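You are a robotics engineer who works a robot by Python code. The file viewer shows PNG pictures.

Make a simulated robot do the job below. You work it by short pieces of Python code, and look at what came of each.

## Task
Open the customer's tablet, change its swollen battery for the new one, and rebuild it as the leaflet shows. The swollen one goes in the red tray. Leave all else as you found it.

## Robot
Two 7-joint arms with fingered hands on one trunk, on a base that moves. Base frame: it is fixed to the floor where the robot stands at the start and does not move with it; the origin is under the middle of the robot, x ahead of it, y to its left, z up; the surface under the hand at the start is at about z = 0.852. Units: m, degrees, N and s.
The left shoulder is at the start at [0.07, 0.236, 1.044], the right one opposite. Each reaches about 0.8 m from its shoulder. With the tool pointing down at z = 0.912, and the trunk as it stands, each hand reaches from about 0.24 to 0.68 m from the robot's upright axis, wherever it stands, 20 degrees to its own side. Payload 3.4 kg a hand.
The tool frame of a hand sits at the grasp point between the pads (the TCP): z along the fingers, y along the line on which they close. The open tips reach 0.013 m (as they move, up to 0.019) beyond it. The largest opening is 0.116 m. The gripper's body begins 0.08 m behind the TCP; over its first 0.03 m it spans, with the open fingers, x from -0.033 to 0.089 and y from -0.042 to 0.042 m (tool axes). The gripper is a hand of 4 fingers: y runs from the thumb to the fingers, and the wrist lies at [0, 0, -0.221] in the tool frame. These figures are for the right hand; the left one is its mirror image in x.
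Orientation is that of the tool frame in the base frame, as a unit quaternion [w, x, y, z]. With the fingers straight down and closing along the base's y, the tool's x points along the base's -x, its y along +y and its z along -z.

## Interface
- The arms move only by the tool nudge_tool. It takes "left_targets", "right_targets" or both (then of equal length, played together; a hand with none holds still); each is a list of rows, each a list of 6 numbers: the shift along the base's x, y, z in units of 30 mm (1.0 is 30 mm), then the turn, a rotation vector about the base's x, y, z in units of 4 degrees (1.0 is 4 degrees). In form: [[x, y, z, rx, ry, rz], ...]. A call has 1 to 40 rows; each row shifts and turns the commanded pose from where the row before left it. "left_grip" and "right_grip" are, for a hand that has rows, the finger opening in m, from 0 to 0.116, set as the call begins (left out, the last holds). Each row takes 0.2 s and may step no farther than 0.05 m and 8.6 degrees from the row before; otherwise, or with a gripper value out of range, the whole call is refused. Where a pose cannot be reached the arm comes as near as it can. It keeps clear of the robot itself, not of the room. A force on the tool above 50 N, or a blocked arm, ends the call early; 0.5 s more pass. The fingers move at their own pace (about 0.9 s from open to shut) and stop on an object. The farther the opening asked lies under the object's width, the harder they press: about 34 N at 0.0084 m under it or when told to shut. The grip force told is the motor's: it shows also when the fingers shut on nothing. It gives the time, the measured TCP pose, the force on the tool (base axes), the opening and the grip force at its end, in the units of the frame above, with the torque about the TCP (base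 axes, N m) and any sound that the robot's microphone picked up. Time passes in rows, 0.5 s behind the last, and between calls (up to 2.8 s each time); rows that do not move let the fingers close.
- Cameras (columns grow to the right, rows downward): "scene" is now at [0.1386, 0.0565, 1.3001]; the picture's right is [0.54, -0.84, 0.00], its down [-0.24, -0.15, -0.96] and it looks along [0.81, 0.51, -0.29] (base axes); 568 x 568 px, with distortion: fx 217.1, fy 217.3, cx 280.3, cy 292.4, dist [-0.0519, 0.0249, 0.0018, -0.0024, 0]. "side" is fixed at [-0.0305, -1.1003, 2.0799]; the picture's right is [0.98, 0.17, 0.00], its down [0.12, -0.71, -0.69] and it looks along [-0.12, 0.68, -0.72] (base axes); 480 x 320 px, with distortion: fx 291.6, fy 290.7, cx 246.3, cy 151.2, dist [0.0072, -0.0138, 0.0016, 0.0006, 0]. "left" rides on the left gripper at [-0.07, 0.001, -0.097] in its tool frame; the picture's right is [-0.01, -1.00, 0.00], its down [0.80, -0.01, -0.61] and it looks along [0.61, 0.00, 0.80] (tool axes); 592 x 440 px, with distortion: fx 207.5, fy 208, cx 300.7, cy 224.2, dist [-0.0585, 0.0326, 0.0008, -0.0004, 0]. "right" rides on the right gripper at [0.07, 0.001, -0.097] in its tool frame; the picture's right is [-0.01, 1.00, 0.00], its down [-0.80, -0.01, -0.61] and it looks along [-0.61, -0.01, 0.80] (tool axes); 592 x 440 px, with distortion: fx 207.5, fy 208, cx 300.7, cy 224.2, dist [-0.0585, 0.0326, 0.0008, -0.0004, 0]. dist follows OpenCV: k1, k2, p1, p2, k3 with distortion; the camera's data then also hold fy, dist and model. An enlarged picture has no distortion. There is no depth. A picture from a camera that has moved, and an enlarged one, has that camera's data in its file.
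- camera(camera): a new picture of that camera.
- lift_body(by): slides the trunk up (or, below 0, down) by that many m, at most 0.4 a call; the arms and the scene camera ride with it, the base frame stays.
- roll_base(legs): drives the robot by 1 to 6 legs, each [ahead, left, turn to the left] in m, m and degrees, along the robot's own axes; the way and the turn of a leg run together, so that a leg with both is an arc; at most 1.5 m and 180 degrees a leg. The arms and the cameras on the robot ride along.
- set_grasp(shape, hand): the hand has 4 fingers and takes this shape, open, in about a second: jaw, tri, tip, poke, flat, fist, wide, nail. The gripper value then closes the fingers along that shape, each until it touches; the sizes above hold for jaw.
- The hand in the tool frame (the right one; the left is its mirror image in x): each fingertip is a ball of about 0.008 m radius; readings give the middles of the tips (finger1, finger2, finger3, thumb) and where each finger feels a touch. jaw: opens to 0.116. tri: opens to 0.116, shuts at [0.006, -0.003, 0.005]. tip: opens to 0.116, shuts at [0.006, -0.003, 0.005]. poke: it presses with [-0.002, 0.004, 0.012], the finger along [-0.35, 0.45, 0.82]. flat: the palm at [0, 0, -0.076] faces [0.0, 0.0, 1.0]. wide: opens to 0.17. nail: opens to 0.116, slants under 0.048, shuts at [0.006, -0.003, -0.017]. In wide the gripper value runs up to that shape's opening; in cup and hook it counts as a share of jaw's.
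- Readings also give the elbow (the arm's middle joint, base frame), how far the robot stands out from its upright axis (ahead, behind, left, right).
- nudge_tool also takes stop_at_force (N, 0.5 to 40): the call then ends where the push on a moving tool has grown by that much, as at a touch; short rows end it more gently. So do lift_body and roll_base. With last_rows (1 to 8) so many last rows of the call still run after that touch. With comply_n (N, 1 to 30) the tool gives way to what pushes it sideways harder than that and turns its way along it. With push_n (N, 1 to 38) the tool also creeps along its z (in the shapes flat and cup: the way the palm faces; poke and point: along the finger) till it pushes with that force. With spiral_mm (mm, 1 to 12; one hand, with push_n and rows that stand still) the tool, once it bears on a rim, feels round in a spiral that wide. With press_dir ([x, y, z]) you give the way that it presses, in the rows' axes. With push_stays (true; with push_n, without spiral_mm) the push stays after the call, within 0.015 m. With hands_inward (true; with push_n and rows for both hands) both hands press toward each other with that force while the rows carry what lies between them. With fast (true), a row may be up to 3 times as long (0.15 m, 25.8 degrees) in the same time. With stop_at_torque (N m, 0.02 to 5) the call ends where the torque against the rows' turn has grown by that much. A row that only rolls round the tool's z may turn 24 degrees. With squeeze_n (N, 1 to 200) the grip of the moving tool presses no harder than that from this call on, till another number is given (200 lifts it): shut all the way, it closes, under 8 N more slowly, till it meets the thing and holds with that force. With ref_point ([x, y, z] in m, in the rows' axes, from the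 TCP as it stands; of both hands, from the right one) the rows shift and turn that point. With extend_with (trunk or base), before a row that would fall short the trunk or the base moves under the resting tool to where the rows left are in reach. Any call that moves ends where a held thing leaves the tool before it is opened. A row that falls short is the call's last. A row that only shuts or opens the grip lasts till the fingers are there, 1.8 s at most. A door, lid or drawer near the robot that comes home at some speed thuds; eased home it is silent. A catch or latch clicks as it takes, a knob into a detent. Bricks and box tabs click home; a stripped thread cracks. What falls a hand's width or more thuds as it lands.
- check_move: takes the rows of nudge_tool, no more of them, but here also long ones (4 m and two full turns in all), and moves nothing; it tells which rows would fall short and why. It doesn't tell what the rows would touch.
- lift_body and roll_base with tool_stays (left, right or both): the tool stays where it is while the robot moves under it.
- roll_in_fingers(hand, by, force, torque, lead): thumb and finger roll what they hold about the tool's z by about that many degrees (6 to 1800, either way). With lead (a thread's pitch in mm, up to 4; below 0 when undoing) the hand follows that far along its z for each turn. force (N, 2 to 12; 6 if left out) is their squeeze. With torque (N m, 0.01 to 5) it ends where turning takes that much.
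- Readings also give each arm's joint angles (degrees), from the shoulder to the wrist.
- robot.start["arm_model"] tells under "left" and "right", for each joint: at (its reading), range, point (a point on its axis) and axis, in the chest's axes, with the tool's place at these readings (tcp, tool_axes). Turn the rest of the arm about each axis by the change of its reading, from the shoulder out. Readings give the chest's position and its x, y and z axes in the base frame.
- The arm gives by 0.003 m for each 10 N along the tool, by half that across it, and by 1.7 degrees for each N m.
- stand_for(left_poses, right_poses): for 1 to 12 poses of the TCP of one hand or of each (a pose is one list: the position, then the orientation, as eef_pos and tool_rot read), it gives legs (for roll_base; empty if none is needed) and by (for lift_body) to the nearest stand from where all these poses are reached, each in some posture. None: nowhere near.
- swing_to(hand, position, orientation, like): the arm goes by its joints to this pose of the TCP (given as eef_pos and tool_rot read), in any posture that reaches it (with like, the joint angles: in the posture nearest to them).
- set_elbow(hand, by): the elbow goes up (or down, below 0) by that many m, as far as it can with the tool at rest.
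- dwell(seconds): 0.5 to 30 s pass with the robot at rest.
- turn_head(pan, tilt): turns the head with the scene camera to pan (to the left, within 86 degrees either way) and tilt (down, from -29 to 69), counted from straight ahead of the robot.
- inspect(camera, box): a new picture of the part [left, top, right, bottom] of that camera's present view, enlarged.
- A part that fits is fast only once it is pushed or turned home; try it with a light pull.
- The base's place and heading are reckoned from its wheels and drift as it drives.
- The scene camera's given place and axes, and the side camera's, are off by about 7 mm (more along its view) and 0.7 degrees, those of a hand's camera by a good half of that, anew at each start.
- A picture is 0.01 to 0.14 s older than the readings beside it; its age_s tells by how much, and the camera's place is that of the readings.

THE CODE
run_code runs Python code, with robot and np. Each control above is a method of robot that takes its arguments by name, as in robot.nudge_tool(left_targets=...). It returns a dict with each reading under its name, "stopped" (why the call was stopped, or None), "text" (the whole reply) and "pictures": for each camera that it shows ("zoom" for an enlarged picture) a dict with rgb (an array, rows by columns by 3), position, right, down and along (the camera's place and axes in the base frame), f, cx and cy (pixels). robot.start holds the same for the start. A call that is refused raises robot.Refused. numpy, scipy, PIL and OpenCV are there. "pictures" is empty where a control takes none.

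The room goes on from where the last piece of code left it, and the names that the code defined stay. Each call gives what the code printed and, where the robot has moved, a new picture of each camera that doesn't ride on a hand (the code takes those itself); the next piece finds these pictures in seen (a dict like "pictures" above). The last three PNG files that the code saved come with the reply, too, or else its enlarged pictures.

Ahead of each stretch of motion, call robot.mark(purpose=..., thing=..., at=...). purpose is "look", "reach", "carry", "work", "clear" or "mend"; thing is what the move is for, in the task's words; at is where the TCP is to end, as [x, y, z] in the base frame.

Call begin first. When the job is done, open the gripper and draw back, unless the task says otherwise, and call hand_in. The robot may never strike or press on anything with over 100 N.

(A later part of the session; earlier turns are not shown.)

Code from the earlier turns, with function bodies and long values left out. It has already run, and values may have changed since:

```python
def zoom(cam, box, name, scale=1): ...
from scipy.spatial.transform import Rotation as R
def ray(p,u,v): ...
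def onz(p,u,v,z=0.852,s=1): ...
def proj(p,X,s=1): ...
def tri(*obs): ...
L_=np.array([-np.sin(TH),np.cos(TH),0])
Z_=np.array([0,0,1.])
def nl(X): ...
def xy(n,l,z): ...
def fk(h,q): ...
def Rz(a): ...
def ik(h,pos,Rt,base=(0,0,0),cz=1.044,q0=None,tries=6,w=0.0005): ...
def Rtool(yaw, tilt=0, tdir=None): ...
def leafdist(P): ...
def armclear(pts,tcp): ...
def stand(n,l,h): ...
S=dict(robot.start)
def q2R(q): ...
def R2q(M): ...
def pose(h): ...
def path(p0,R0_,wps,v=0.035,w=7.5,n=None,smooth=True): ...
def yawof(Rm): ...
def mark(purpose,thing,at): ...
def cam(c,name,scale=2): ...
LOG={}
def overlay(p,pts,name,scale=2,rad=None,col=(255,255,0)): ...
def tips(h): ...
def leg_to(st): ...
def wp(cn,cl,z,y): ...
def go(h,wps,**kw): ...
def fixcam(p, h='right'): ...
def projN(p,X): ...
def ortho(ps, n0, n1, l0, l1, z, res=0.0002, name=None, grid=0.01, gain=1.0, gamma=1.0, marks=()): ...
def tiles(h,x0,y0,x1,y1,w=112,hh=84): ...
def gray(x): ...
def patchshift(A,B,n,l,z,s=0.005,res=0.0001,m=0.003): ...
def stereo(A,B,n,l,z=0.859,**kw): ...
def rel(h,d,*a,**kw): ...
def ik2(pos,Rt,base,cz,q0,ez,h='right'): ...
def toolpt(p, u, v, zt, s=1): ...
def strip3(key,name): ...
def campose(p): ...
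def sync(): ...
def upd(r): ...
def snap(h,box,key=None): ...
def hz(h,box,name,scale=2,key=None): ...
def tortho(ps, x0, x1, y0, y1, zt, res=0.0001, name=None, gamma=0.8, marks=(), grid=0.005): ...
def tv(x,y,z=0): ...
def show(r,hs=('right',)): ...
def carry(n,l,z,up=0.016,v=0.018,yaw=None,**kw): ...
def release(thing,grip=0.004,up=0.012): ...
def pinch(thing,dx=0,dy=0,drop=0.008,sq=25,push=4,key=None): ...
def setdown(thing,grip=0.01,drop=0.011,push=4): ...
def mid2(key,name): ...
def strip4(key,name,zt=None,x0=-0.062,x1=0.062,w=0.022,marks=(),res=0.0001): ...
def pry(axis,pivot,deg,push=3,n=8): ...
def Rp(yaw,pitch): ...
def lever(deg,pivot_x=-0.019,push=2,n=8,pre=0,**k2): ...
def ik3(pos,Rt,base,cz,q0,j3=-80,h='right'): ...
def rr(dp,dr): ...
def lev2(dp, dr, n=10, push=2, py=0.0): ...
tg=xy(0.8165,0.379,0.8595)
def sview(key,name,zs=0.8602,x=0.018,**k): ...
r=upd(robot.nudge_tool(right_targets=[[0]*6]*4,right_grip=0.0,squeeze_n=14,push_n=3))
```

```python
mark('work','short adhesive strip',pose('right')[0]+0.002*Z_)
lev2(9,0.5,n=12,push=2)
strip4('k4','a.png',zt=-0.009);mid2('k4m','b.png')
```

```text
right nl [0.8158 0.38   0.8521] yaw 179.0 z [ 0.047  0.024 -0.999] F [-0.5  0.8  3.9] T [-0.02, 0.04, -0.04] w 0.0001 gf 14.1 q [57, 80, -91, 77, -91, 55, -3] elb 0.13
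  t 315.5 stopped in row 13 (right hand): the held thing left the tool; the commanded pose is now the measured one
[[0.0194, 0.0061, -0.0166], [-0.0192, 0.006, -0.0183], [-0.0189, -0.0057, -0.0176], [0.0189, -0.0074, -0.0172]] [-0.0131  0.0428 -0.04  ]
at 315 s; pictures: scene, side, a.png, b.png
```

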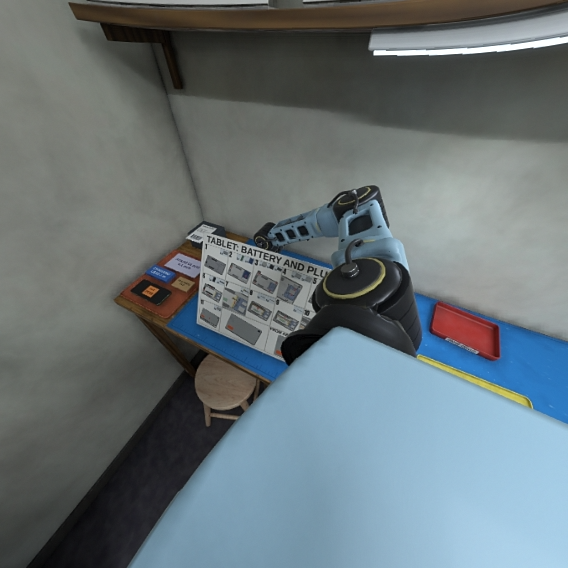

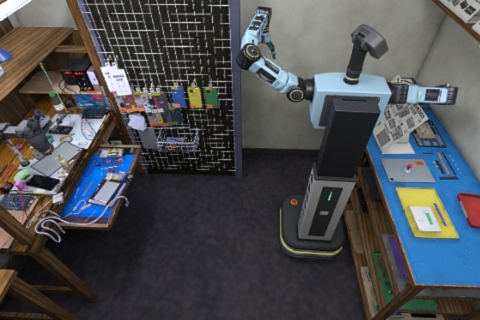

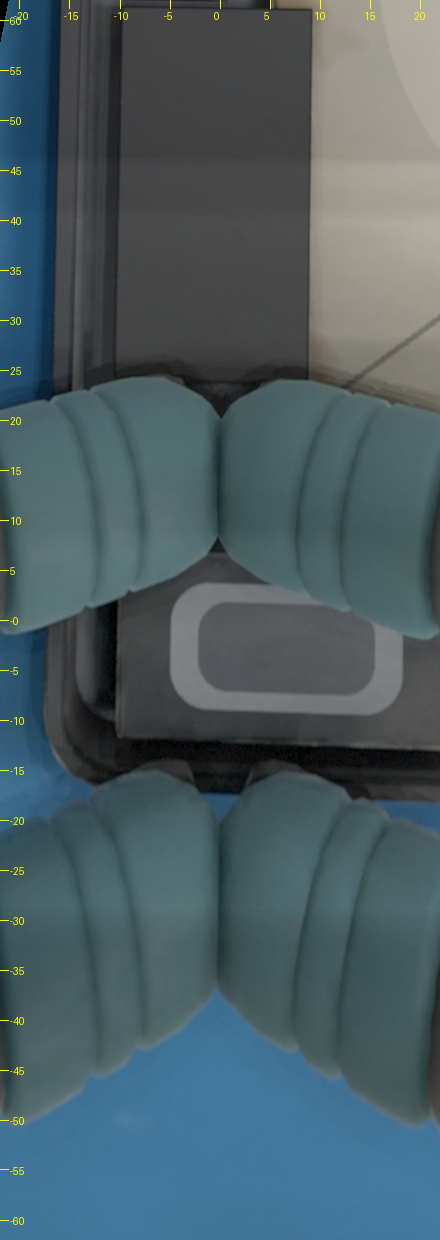

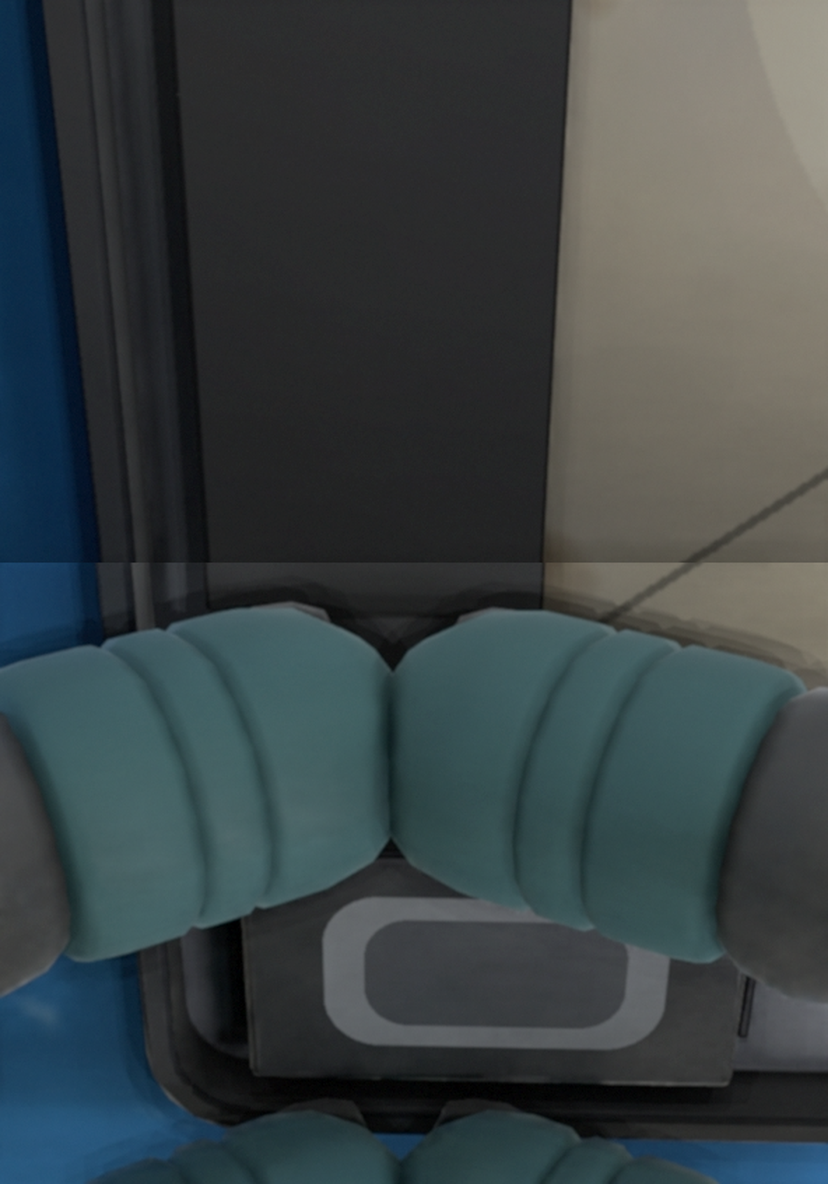

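```python
tg=xy(0.8355,0.3595,0.8585)
mark('mend','short adhesive strip',tg)
Rt=R.from_rotvec(L_*np.radians(-2)).as_matrix()@Rp(268.9,-3);print(nl(Rt[:,2]),nl(Rt[:,1]))
go('right',[(xy(0.819,0.378,0.864),Rp(186,0)),(xy(0.832,0.365,0.866),Rp(250,-2)),(tg,Rt)],v=0.02,grip=0.0032,hold=2)
print(S['right_fingertips'])
sview('k5','a.png');cam('right','b.png',2)
```

```text
[ 0.0338 -0.0523 -0.9981] [ 0.9992 -0.0192  0.0349]
right nl [0.837  0.3582 0.8564] yaw 269.0 z [ 0.033 -0.052 -0.998] F [ 0.4 -0.1 -0.4] T [0.01, -0.01, 0.02] w 0.0026 gf 0.1 q [54, 80, -87, 73, -88, 60, -98] elb 0.12
  t 319.0 right_mean force: [0.24, 0.12, -0.15]
[[0.0194, 0.0099, -0.0173], [-0.019, 0.0101, -0.0176], [-0.0196, -0.01, -0.0185], [0.0184, -0.0088, -0.017]]
at 319 s; pictures: scene, side, a.png, b.png
```

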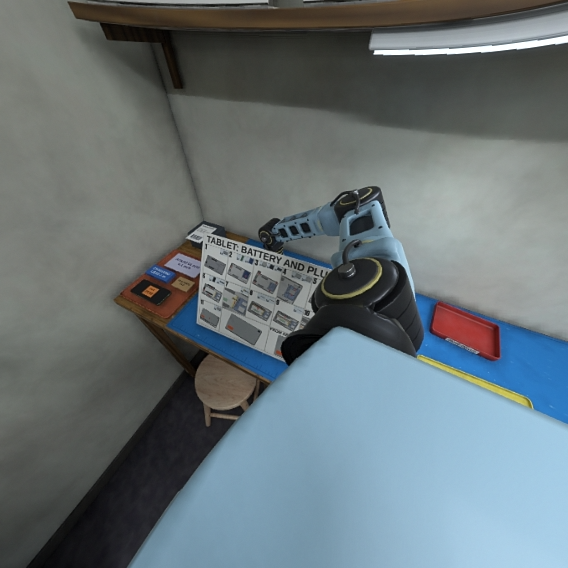

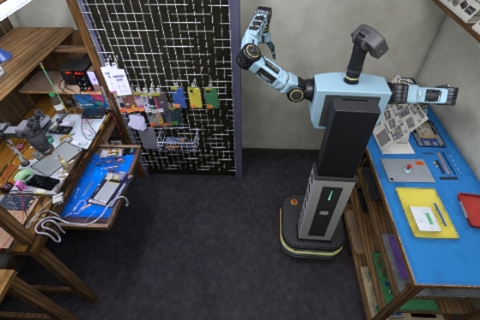

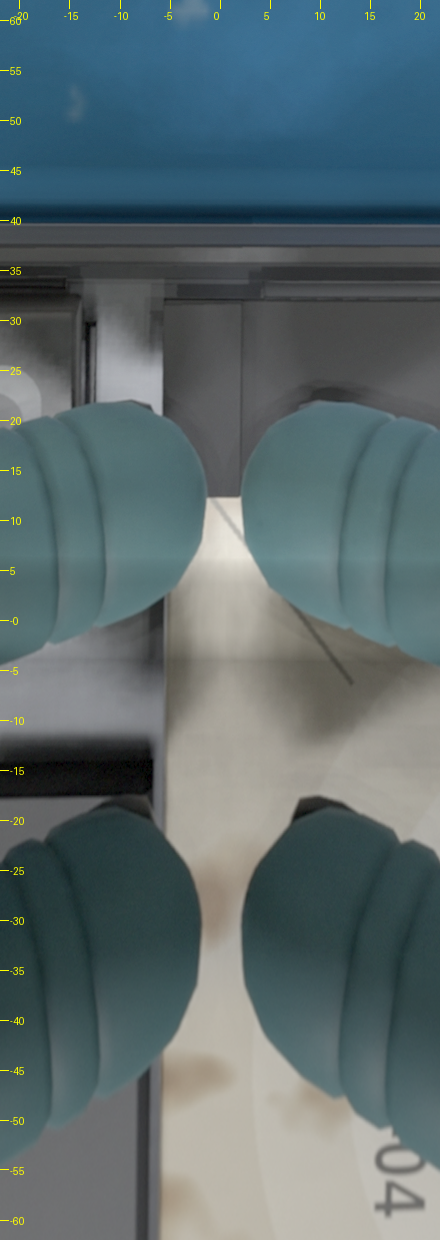

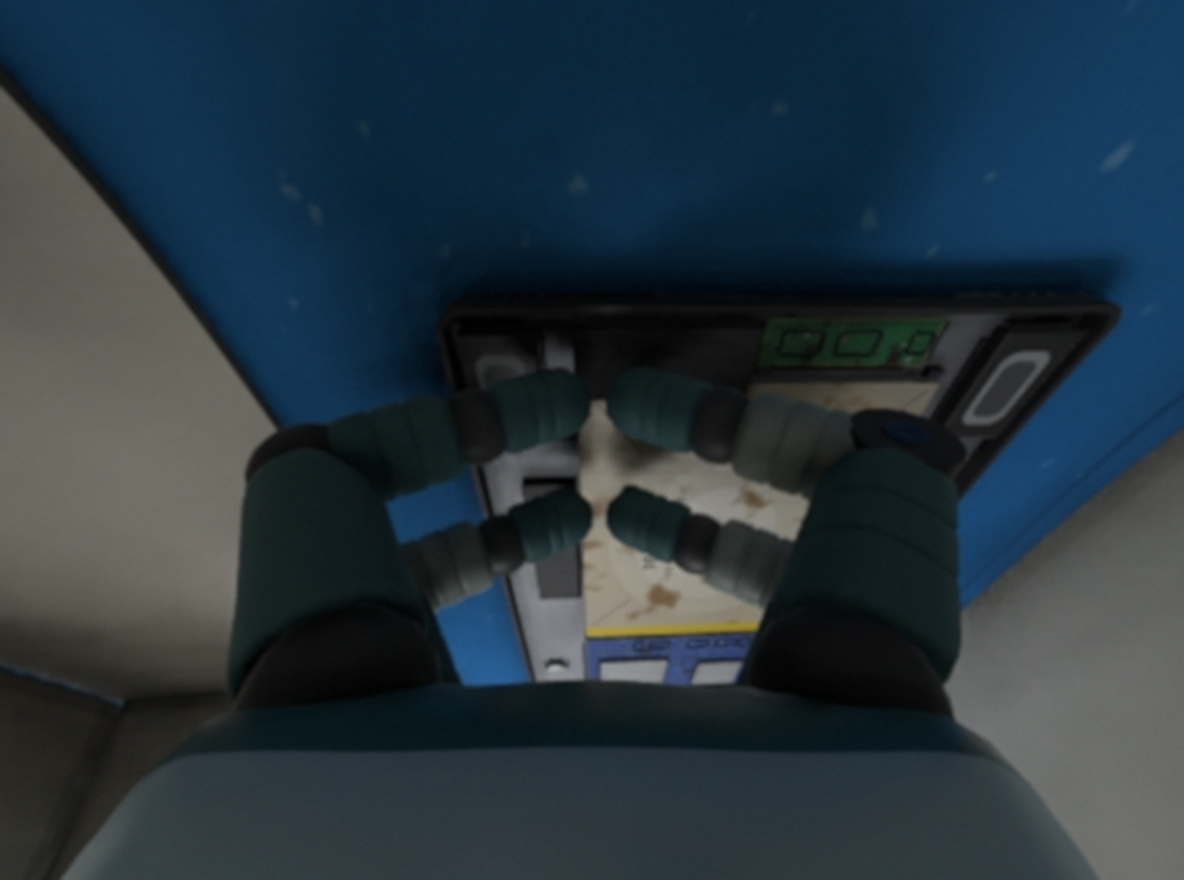

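```python
mark('reach','short adhesive strip',pose('right')[0]+tv(0.005,-0.0006,-0.005))
rel('right',tv(0.005,-0.0006,-0.001),2)
pinch('strip',drop=0.007,sq=7,push=4)
r=upd(robot.nudge_tool(right_targets=[[0]*6]*4,right_grip=0.0,squeeze_n=14,push_n=4));show(r);print(S['right_fingertips'])
strip4('k6','a.png',zt=-0.009);mid2('k6m','b.png')
```

```text
right nl [0.8356 0.3633 0.8557] yaw 268.9 z [ 0.034 -0.052 -0.998] F [-0.2 -0.1  1. ] T [-0.03, 0.0, 0.0] w 0.0026 gf 0.0 q [54, 79, -86, 72, -88, 60, -98] elb 0.12
  t 319.9 
right nl [0.8352 0.3636 0.8515] yaw 269.0 z [ 0.033 -0.051 -0.998] F [-0.8 -0.3  0.6] T [-0.02, 0.02, 0.02] w 0.0027 gf 0.1 q [54, 78, -86, 71, -88, 59, -99] elb 0.12
  t 321.6 right_touch: [[0.0233, 0.0051, -0.0093], -, -, -] | stopped in row 5 (right hand): the force on the tool changed by as much as was asked
right nl [0.8358 0.3627 0.8503] yaw 269.0 z [ 0.034 -0.049 -0.998] F [0.3 0.8 4.5] T [0.09, 0.02, -0.02] w 0.0026 gf 0.0 q [54, 78, -86, 71, -88, 59, -99] elb 0.12
  t 322.4 right_mean force: [0.29, 0.72, 2.15] | right_touch: [[0.0226, 0.0067, -0.0091], -, -, [0.019, -0.0049, -0.0106]]
right nl [0.8347 0.3622 0.8503] yaw 268.9 z [ 0.035 -0.05  -0.998] F [-2.1  0.2  3.2] T [0.09, 0.02, -0.02] w 0.0 gf 7.2 q [54, 78, -86, 71, -88, 59, -98] elb 0.12
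  t 323.4 right_mean force: [-0.95, 0.2, 4.13] | right_touch: [[0.0208, 0.0027, -0.0108], -, -, [0.0174, -0.0043, -0.0102]]
[[0.0187, 0.0069, -0.0187], [-0.0195, 0.0069, -0.0184], [-0.0185, -0.0059, -0.0178], [0.019, -0.0079, -0.0166]]
right nl [0.8348 0.3622 0.8502] yaw 268.9 z [ 0.034 -0.05  -0.998] F [-1.1 -0.6  3.7] T [0.12, -0.02, -0.03] w 0.0 gf 14.1 q [53, 78, -86, 71, -88, 59, -98] elb 0.12
  t 324.6 right_mean force: [-1.46, -1.07, 2.88] | right_touch: [[0.0228, 0.0033, -0.0103], -, -, [0.0172, -0.0037, -0.0098]]
[[0.0187, 0.0069, -0.0187], [-0.0196, 0.0047, -0.0193], [-0.0192, -0.0052, -0.0192], [0.019, -0.0073, -0.0171]]
at 325 s; pictures: scene, side, a.png, b.png
```

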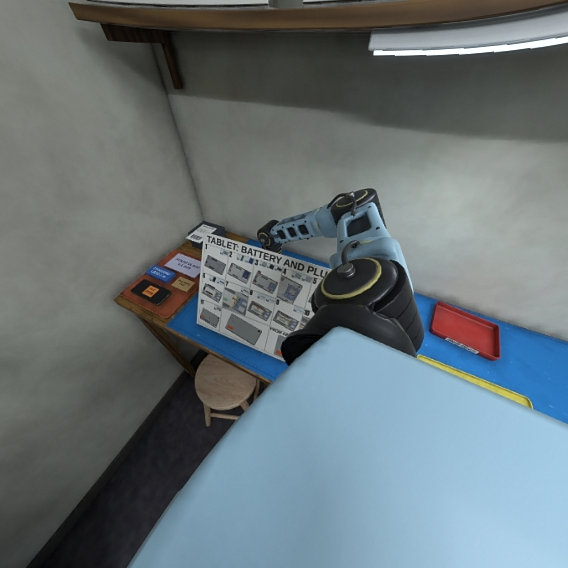

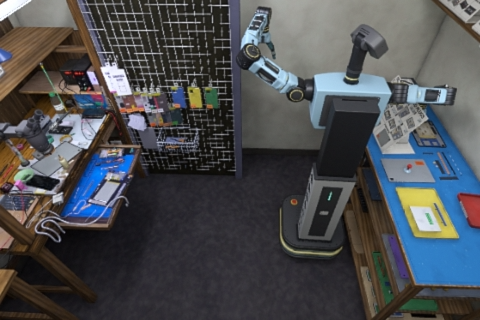

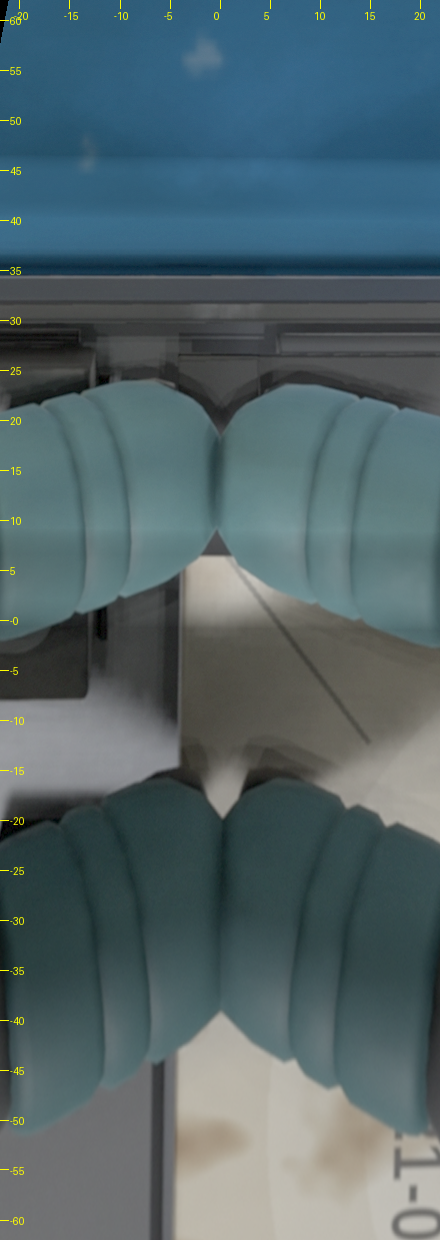

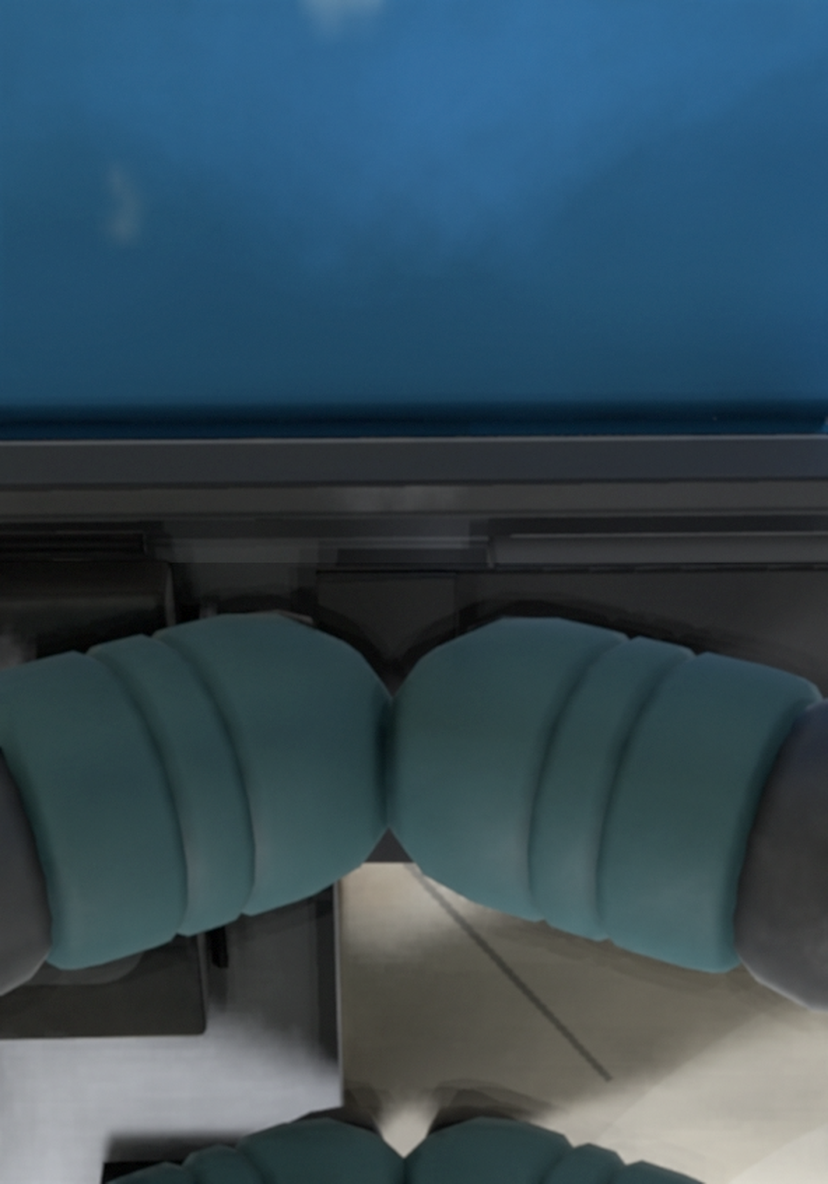

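```python
mark('work','short adhesive strip',pose('right')[0]+tv(0,0.001))
d=tv(0,0.0012)/4/0.03
r=upd(robot.nudge_tool(right_targets=[[float(d[0]),float(d[1]),0,0,0,0]]*4+[[0]*6]*3,right_grip=0.0,squeeze_n=28,push_n=3,press_dir=[0,0,-1]));show(r);print(S['right_fingertips'])
strip4('k7','a.png',zt=-0.009);mid2('k7m','b.png')
```

```text
right nl [0.837  0.3628 0.8508] yaw 269.1 z [ 0.034 -0.05  -0.998] F [-0.7  0.6  3.7] T [0.03, 0.0, 0.03] w 0.0 gf 28.0 q [53, 78, -86, 70, -88, 59, -99] elb 0.12
  t 326.4 right_mean force: [0.05, 0.53, 2.11]
[[0.019, 0.0049, -0.0191], [-0.0196, 0.0047, -0.0193], [-0.0192, -0.0052, -0.0192], [0.0184, -0.004, -0.0193]]
at 326 s; pictures: scene, side, a.png, b.png
```

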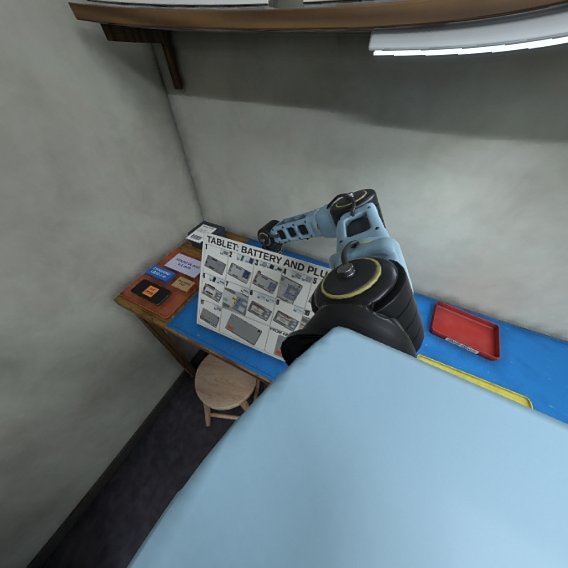

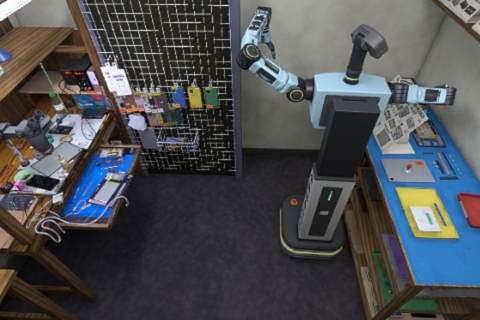

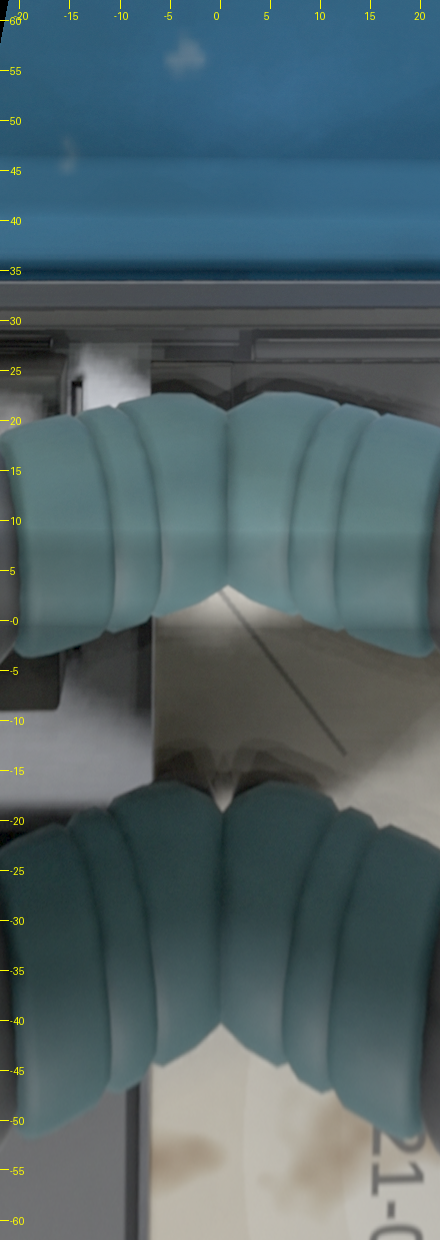

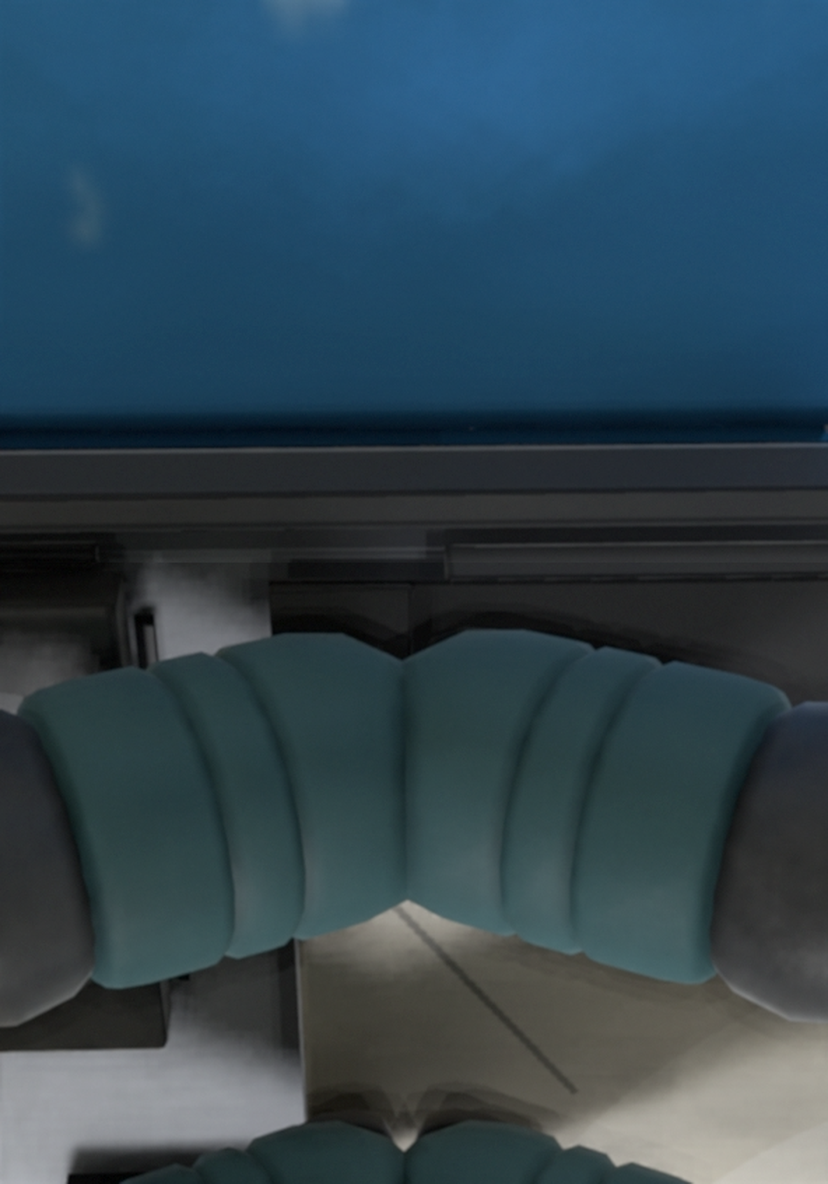

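```python
P,Rm=pose('right');tg=P+tv(0.0032,-0.0020,0.0035)
mark('mend','short adhesive strip',tg)
go('right',[(P+0.003*Z_+tv(0.001,0),Rm),(tg,Rm)],n=4,grip=0.0036,hold=1,squeeze_n=7);print(S['right_fingertips'])
sview('k8','a.png');mid2('k8m','b.png')
```

```text
right nl [0.8346 0.3651 0.8523] yaw 269.0 z [ 0.033 -0.052 -0.998] F [-0.5  0.4  0.1] T [0.0, 0.03, -0.02] w 0.0031 gf 0.1 q [54, 78, -86, 71, -88, 60, -98] elb 0.12
  t 328.0 right_touch: [[0.0232, 0.0063, -0.0088], -, -, -]
[[0.0191, 0.0099, -0.018], [-0.019, 0.009, -0.0174], [-0.0188, -0.0099, -0.0181], [0.0189, -0.0104, -0.0164]]
at 328 s; pictures: scene, side, a.png, b.png
```

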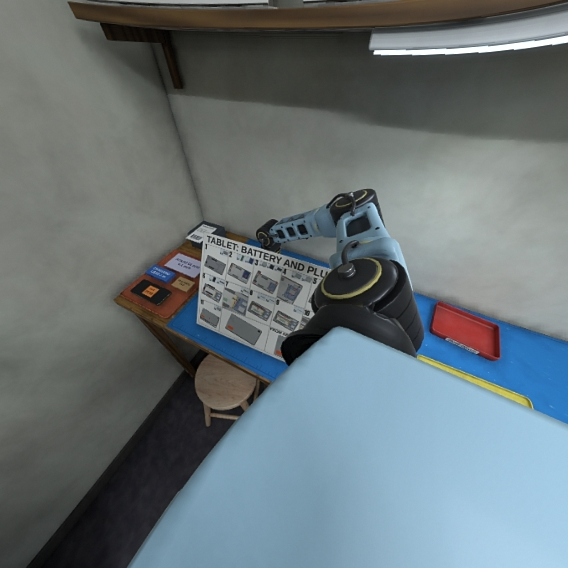

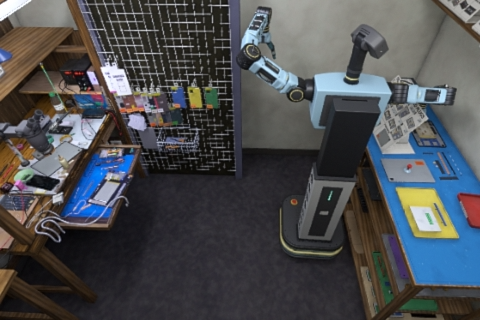

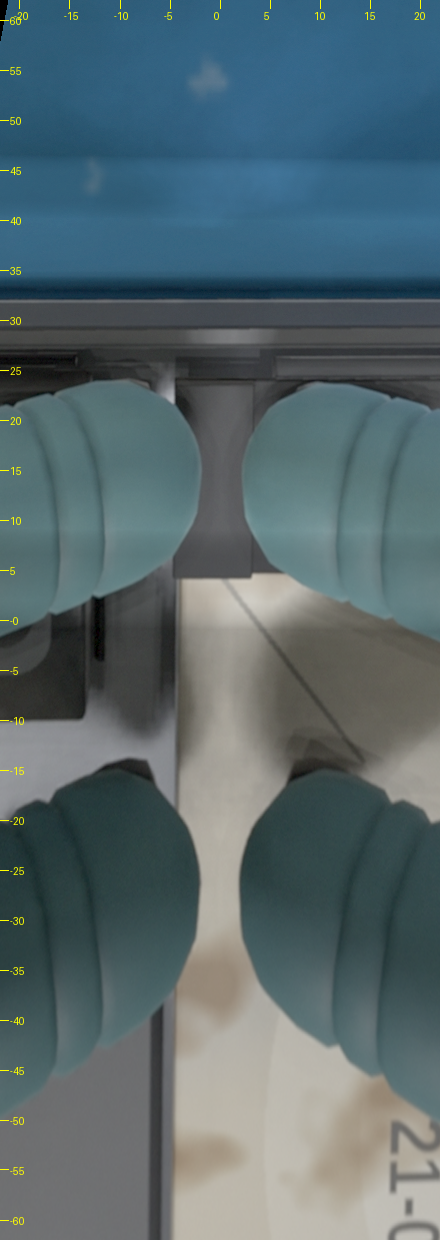

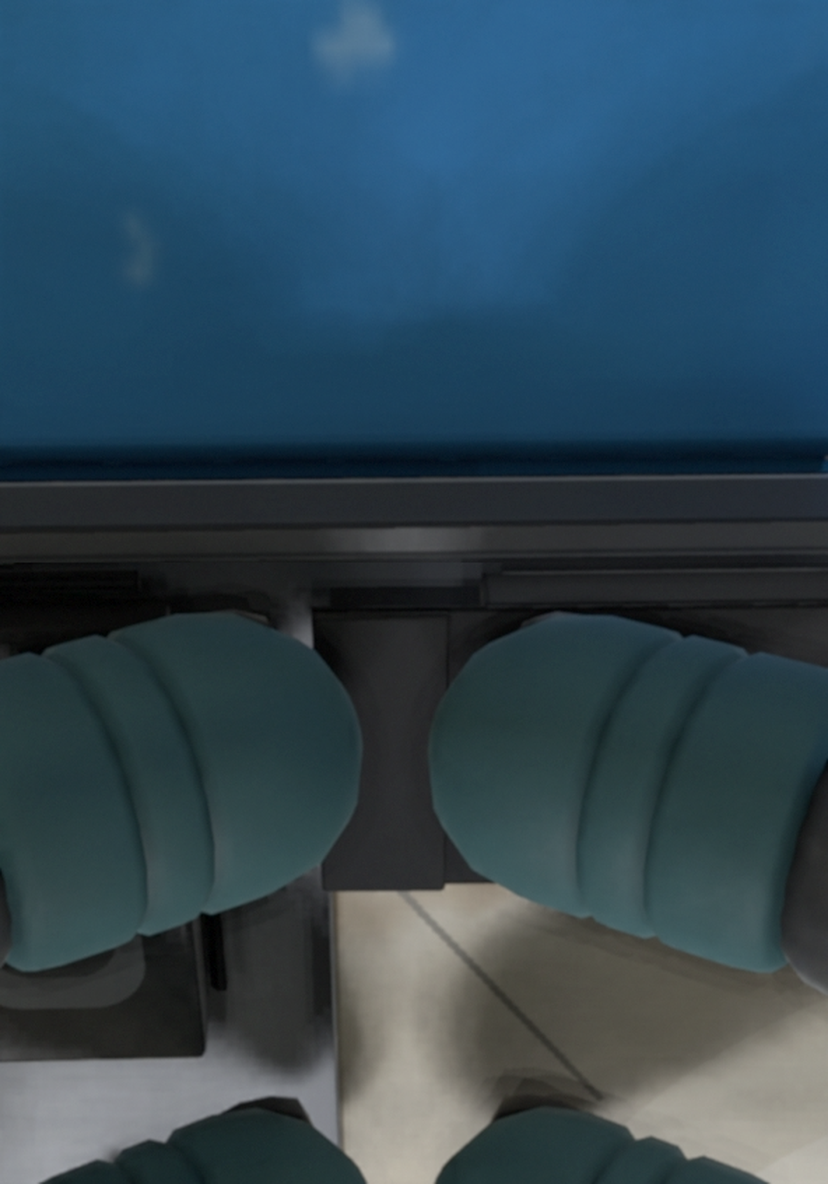

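```python
mark('reach','short adhesive strip',pose('right')[0]-0.002*Z_)
r=upd(robot.nudge_tool(right_targets=[[0]*6]*5,push_n=5));show(r);print(S['right_fingertips'])
r=upd(robot.nudge_tool(right_targets=[[0]*6]*4,right_grip=0.0,squeeze_n=8,push_n=5));show(r);print(S['right_fingertips'])
strip4('k9','a.png',zt=-0.009);mid2('k9m','b.png')
```

```text
right nl [0.8361 0.3661 0.8501] yaw 269.0 z [ 0.034 -0.048 -0.998] F [ 1.1 -0.4  5.3] T [0.1, 0.02, -0.03] w 0.0037 gf 0.1 q [53, 78, -86, 70, -88, 59, -99] elb 0.12
  t 329.1 right_mean force: [0.38, 0.38, 3.36] | right_touch: [[0.0228, 0.0057, -0.0102], -, -, [0.0193, -0.0079, -0.0107]]
[[0.0194, 0.0089, -0.0176], [-0.019, 0.009, -0.0174], [-0.0188, -0.0099, -0.0181], [0.0189, -0.0104, -0.0164]]
right nl [0.8353 0.366  0.8498] yaw 269.0 z [ 0.034 -0.048 -0.998] F [-0.4  0.7  3.3] T [0.09, 0.04, -0.01] w 0.0004 gf 8.0 q [53, 78, -86, 70, -88, 59, -99] elb 0.12
  t 330.3 right_mean force: [-0.04, 0.34, 3.75] | right_touch: [[0.0226, 0.0034, -0.0106], -, -, [0.0174, -0.006, -0.0116]]
[[0.0185, 0.0069, -0.0189], [-0.0188, 0.0064, -0.0181], [-0.0192, -0.0059, -0.019], [0.0189, -0.0092, -0.0188]]
at 330 s; pictures: scene, side, a.png, b.png
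```

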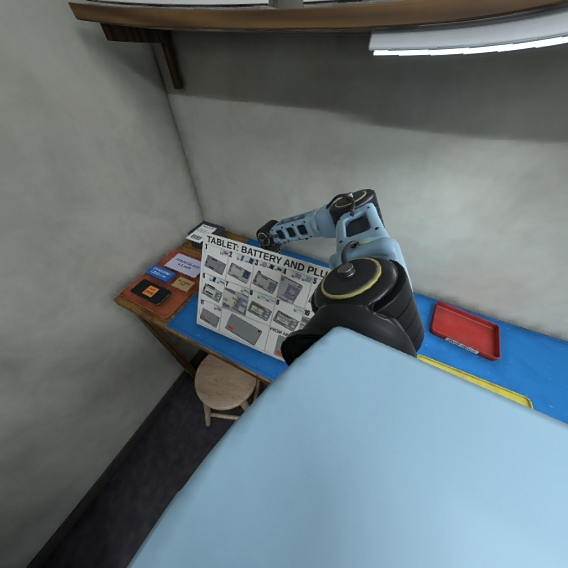

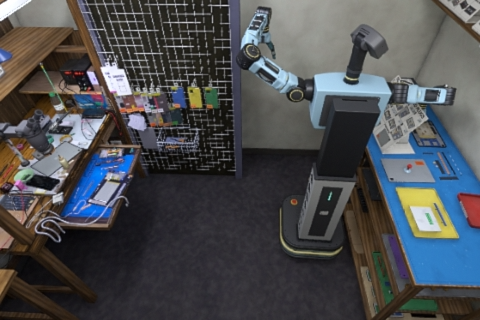

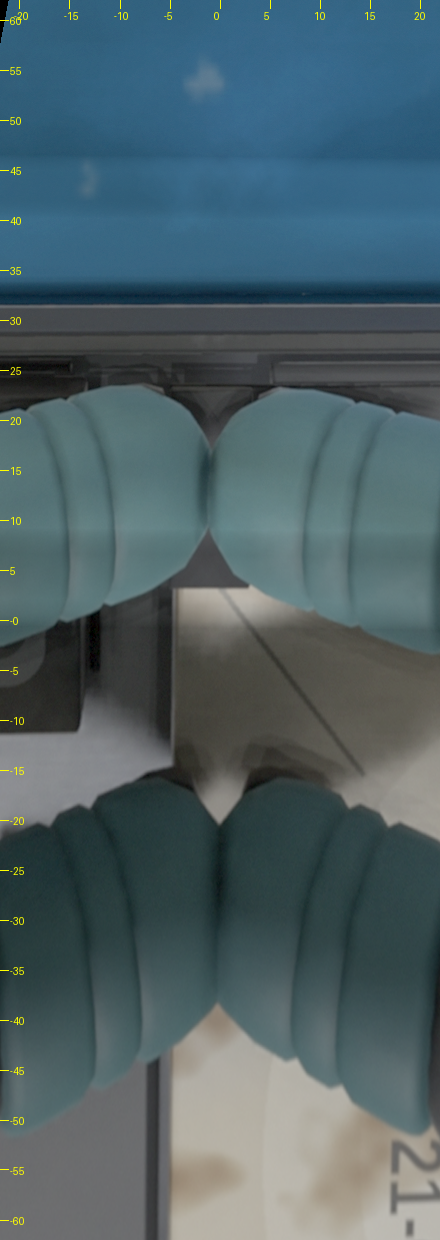

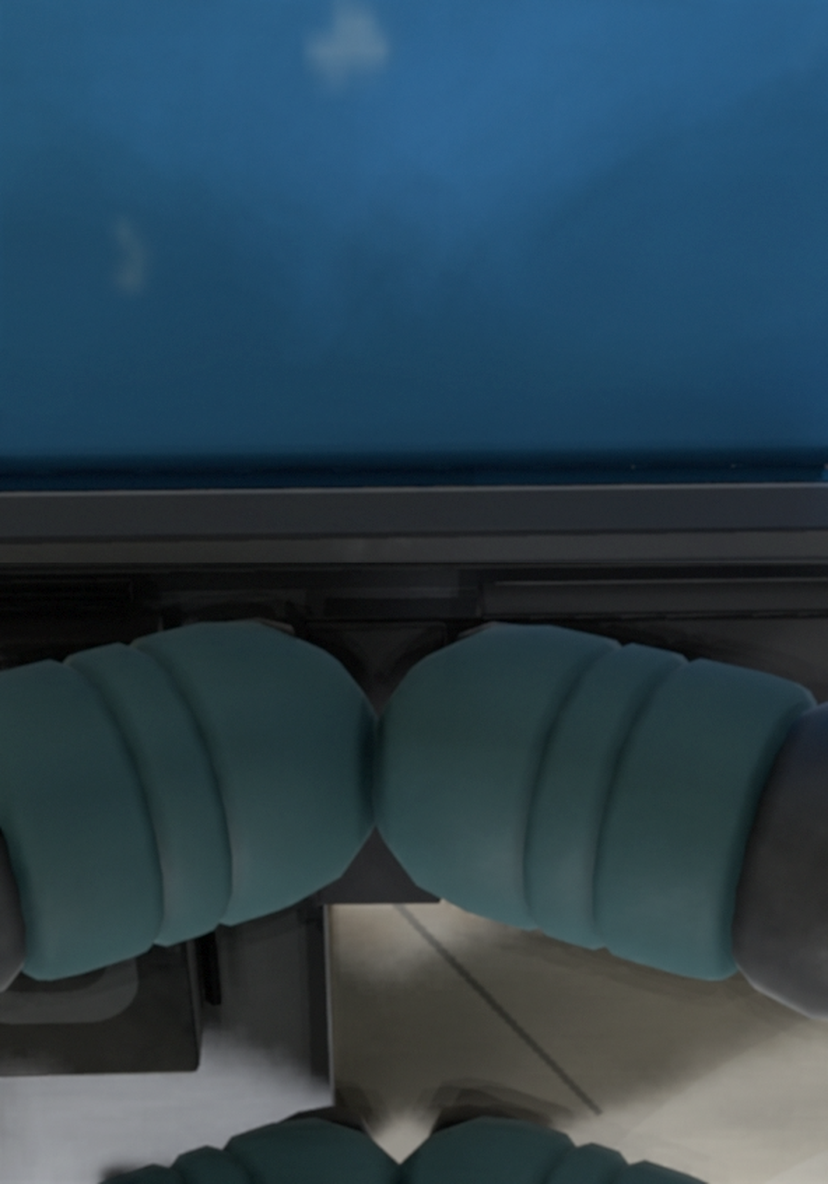

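```python
mark('work','short adhesive strip',pose('right')[0]-0.001*Z_)
lev2(0,2,n=4,push=7,py=0.004)
for sq in (12,16):
    r=upd(robot.nudge_tool(right_targets=[[0]*6]*3,right_grip=0.0,squeeze_n=sq,push_n=8,press_dir=[0,0,-1]));show(r);print(S['right_fingertips'])
strip4('k10','a.png',zt=-0.0095);LOG['k10z']=hz('right',[276,168,326,206],'b.png',2)
```

```text
right nl [0.8353 0.3654 0.8493] yaw 268.8 z [ 0.069 -0.047 -0.996] F [ 0.1 -1.1  8.3] T [0.22, 0.04, 0.03] w 0.0005 gf 7.8 q [54, 78, -87, 72, -91, 59, -96] elb 0.12
  t 331.8 right_mean force: [-0.3, -0.5, 7.27] | right_touch: [[0.0205, 0.0038, -0.0112], -, -, [0.0183, -0.0052, -0.0119]]
[[0.019, 0.006, -0.0184], [-0.0188, 0.0064, -0.0181], [-0.0188, -0.0062, -0.0187], [0.0189, -0.0083, -0.0192]] [0.2236 0.0031 0.03  ]
right nl [0.8354 0.3654 0.8491] yaw 268.8 z [ 0.07  -0.047 -0.996] F [-0.5 -1.2  8.3] T [0.22, 0.02, 0.0] w 0.0005 gf 11.9 q [54, 78, -87, 72, -91, 59, -96] elb 0.12
  t 332.6 right_mean force: [-0.36, -1.31, 7.96] | right_touch: [[0.0202, 0.0024, -0.0107], -, -, [0.0178, -0.0055, -0.0117]]
[[0.019, 0.006, -0.0184], [-0.019, 0.0054, -0.0193], [-0.0193, -0.006, -0.0195], [0.0189, -0.0083, -0.0192]]
right nl [0.8354 0.3654 0.8491] yaw 268.8 z [ 0.07  -0.046 -0.996] F [-0.9 -1.   7.4] T [0.23, 0.06, -0.01] w 0.0008 gf 16.0 q [53, 78, -87, 72, -91, 58, -96] elb 0.12
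  t 333.4 right_mean force: [-1.0, -1.74, 7.81] | right_touch: [[0.021, 0.003, -0.0104], -, -, [0.0165, -0.0052, -0.0115]]
[[0.019, 0.006, -0.0184], [-0.019, 0.0054, -0.0193], [-0.0185, -0.0049, -0.019], [0.0189, -0.0083, -0.0192]]
at 333 s; pictures: scene, side, a.png, b.png
```

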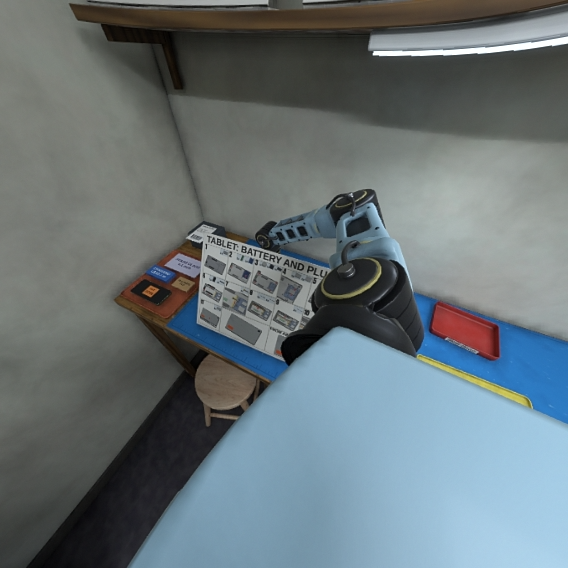

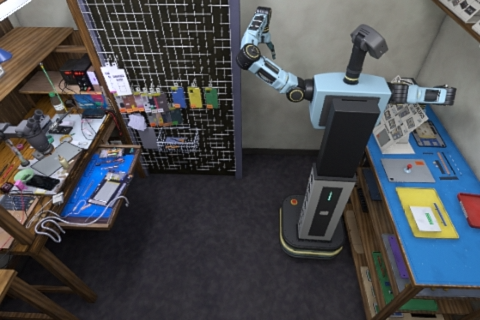

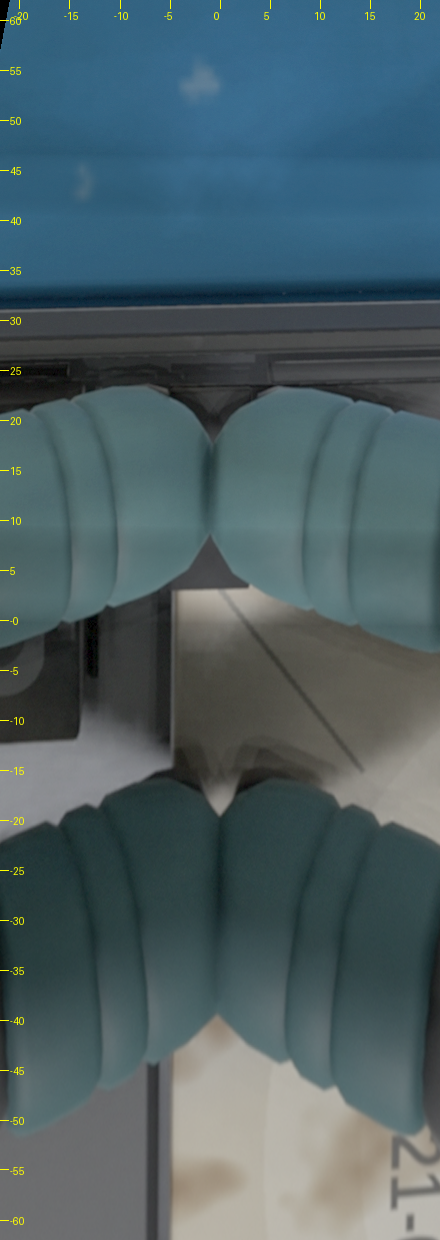

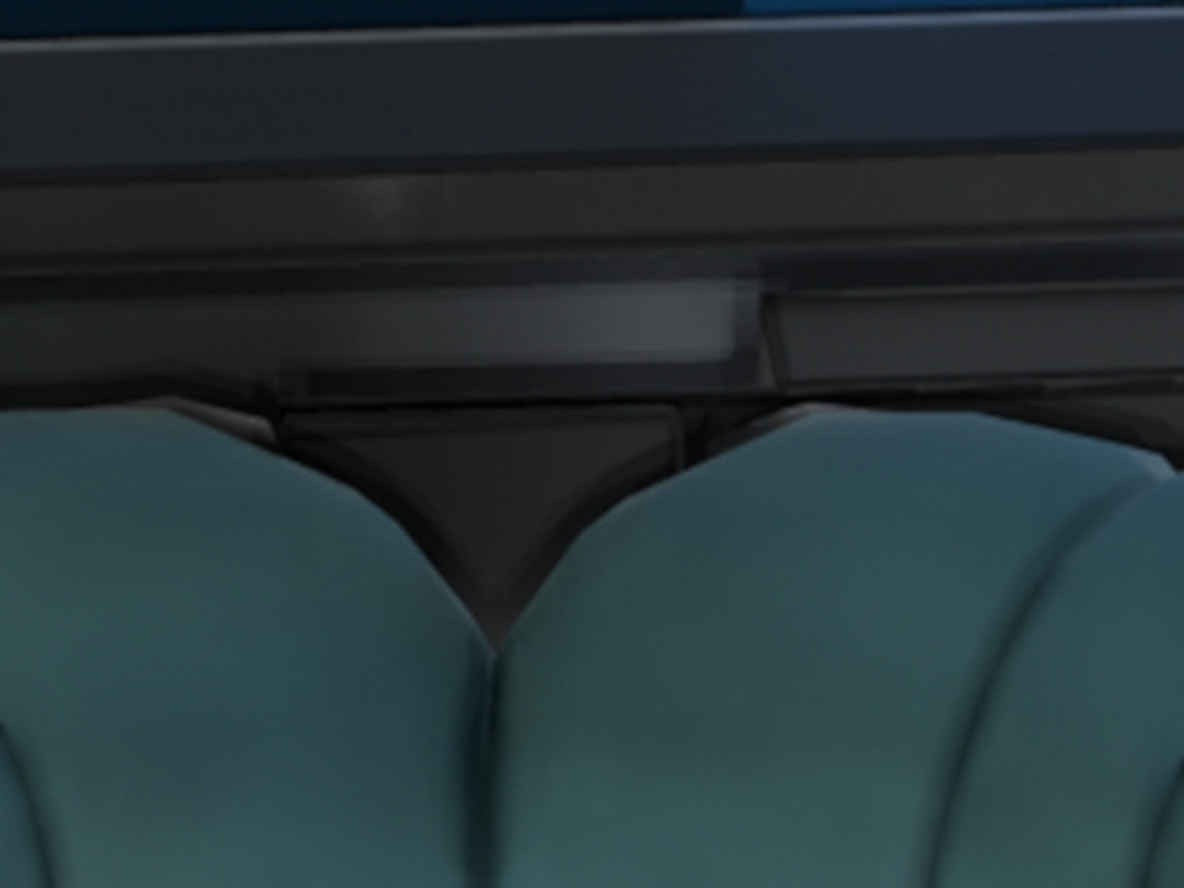

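```python
mark('work','short adhesive strip',pose('right')[0]+0.002*Z_)
lev2(7,-1,n=12,push=4)
strip4('k11','a.png',zt=-0.0095);LOG['k11z']=hz('right',[276,168,326,206],'b.png',2)
```

```text
right nl [0.8346 0.367  0.8482] yaw 268.5 z [ 0.059  0.062 -0.996] F [0.5 1.  5.8] T [-0.3, -0.03, -0.01] w 0.0 gf 16.0 q [51, 82, -87, 77, -90, 50, -95] elb 0.13
  t 336.4 right_mean force: [-0.14, 1.48, 4.66] | right_touch: [[0.0183, 0.003, -0.0117], -, -, [0.0211, -0.005, -0.0107]]
[[0.0193, 0.0056, -0.0181], [-0.019, 0.0054, -0.0193], [-0.019, -0.0053, -0.0196], [0.0189, -0.0083, -0.0192]] [-0.3008  0.0199 -0.01  ]
at 336 s; pictures: scene, side, a.png, b.png
```

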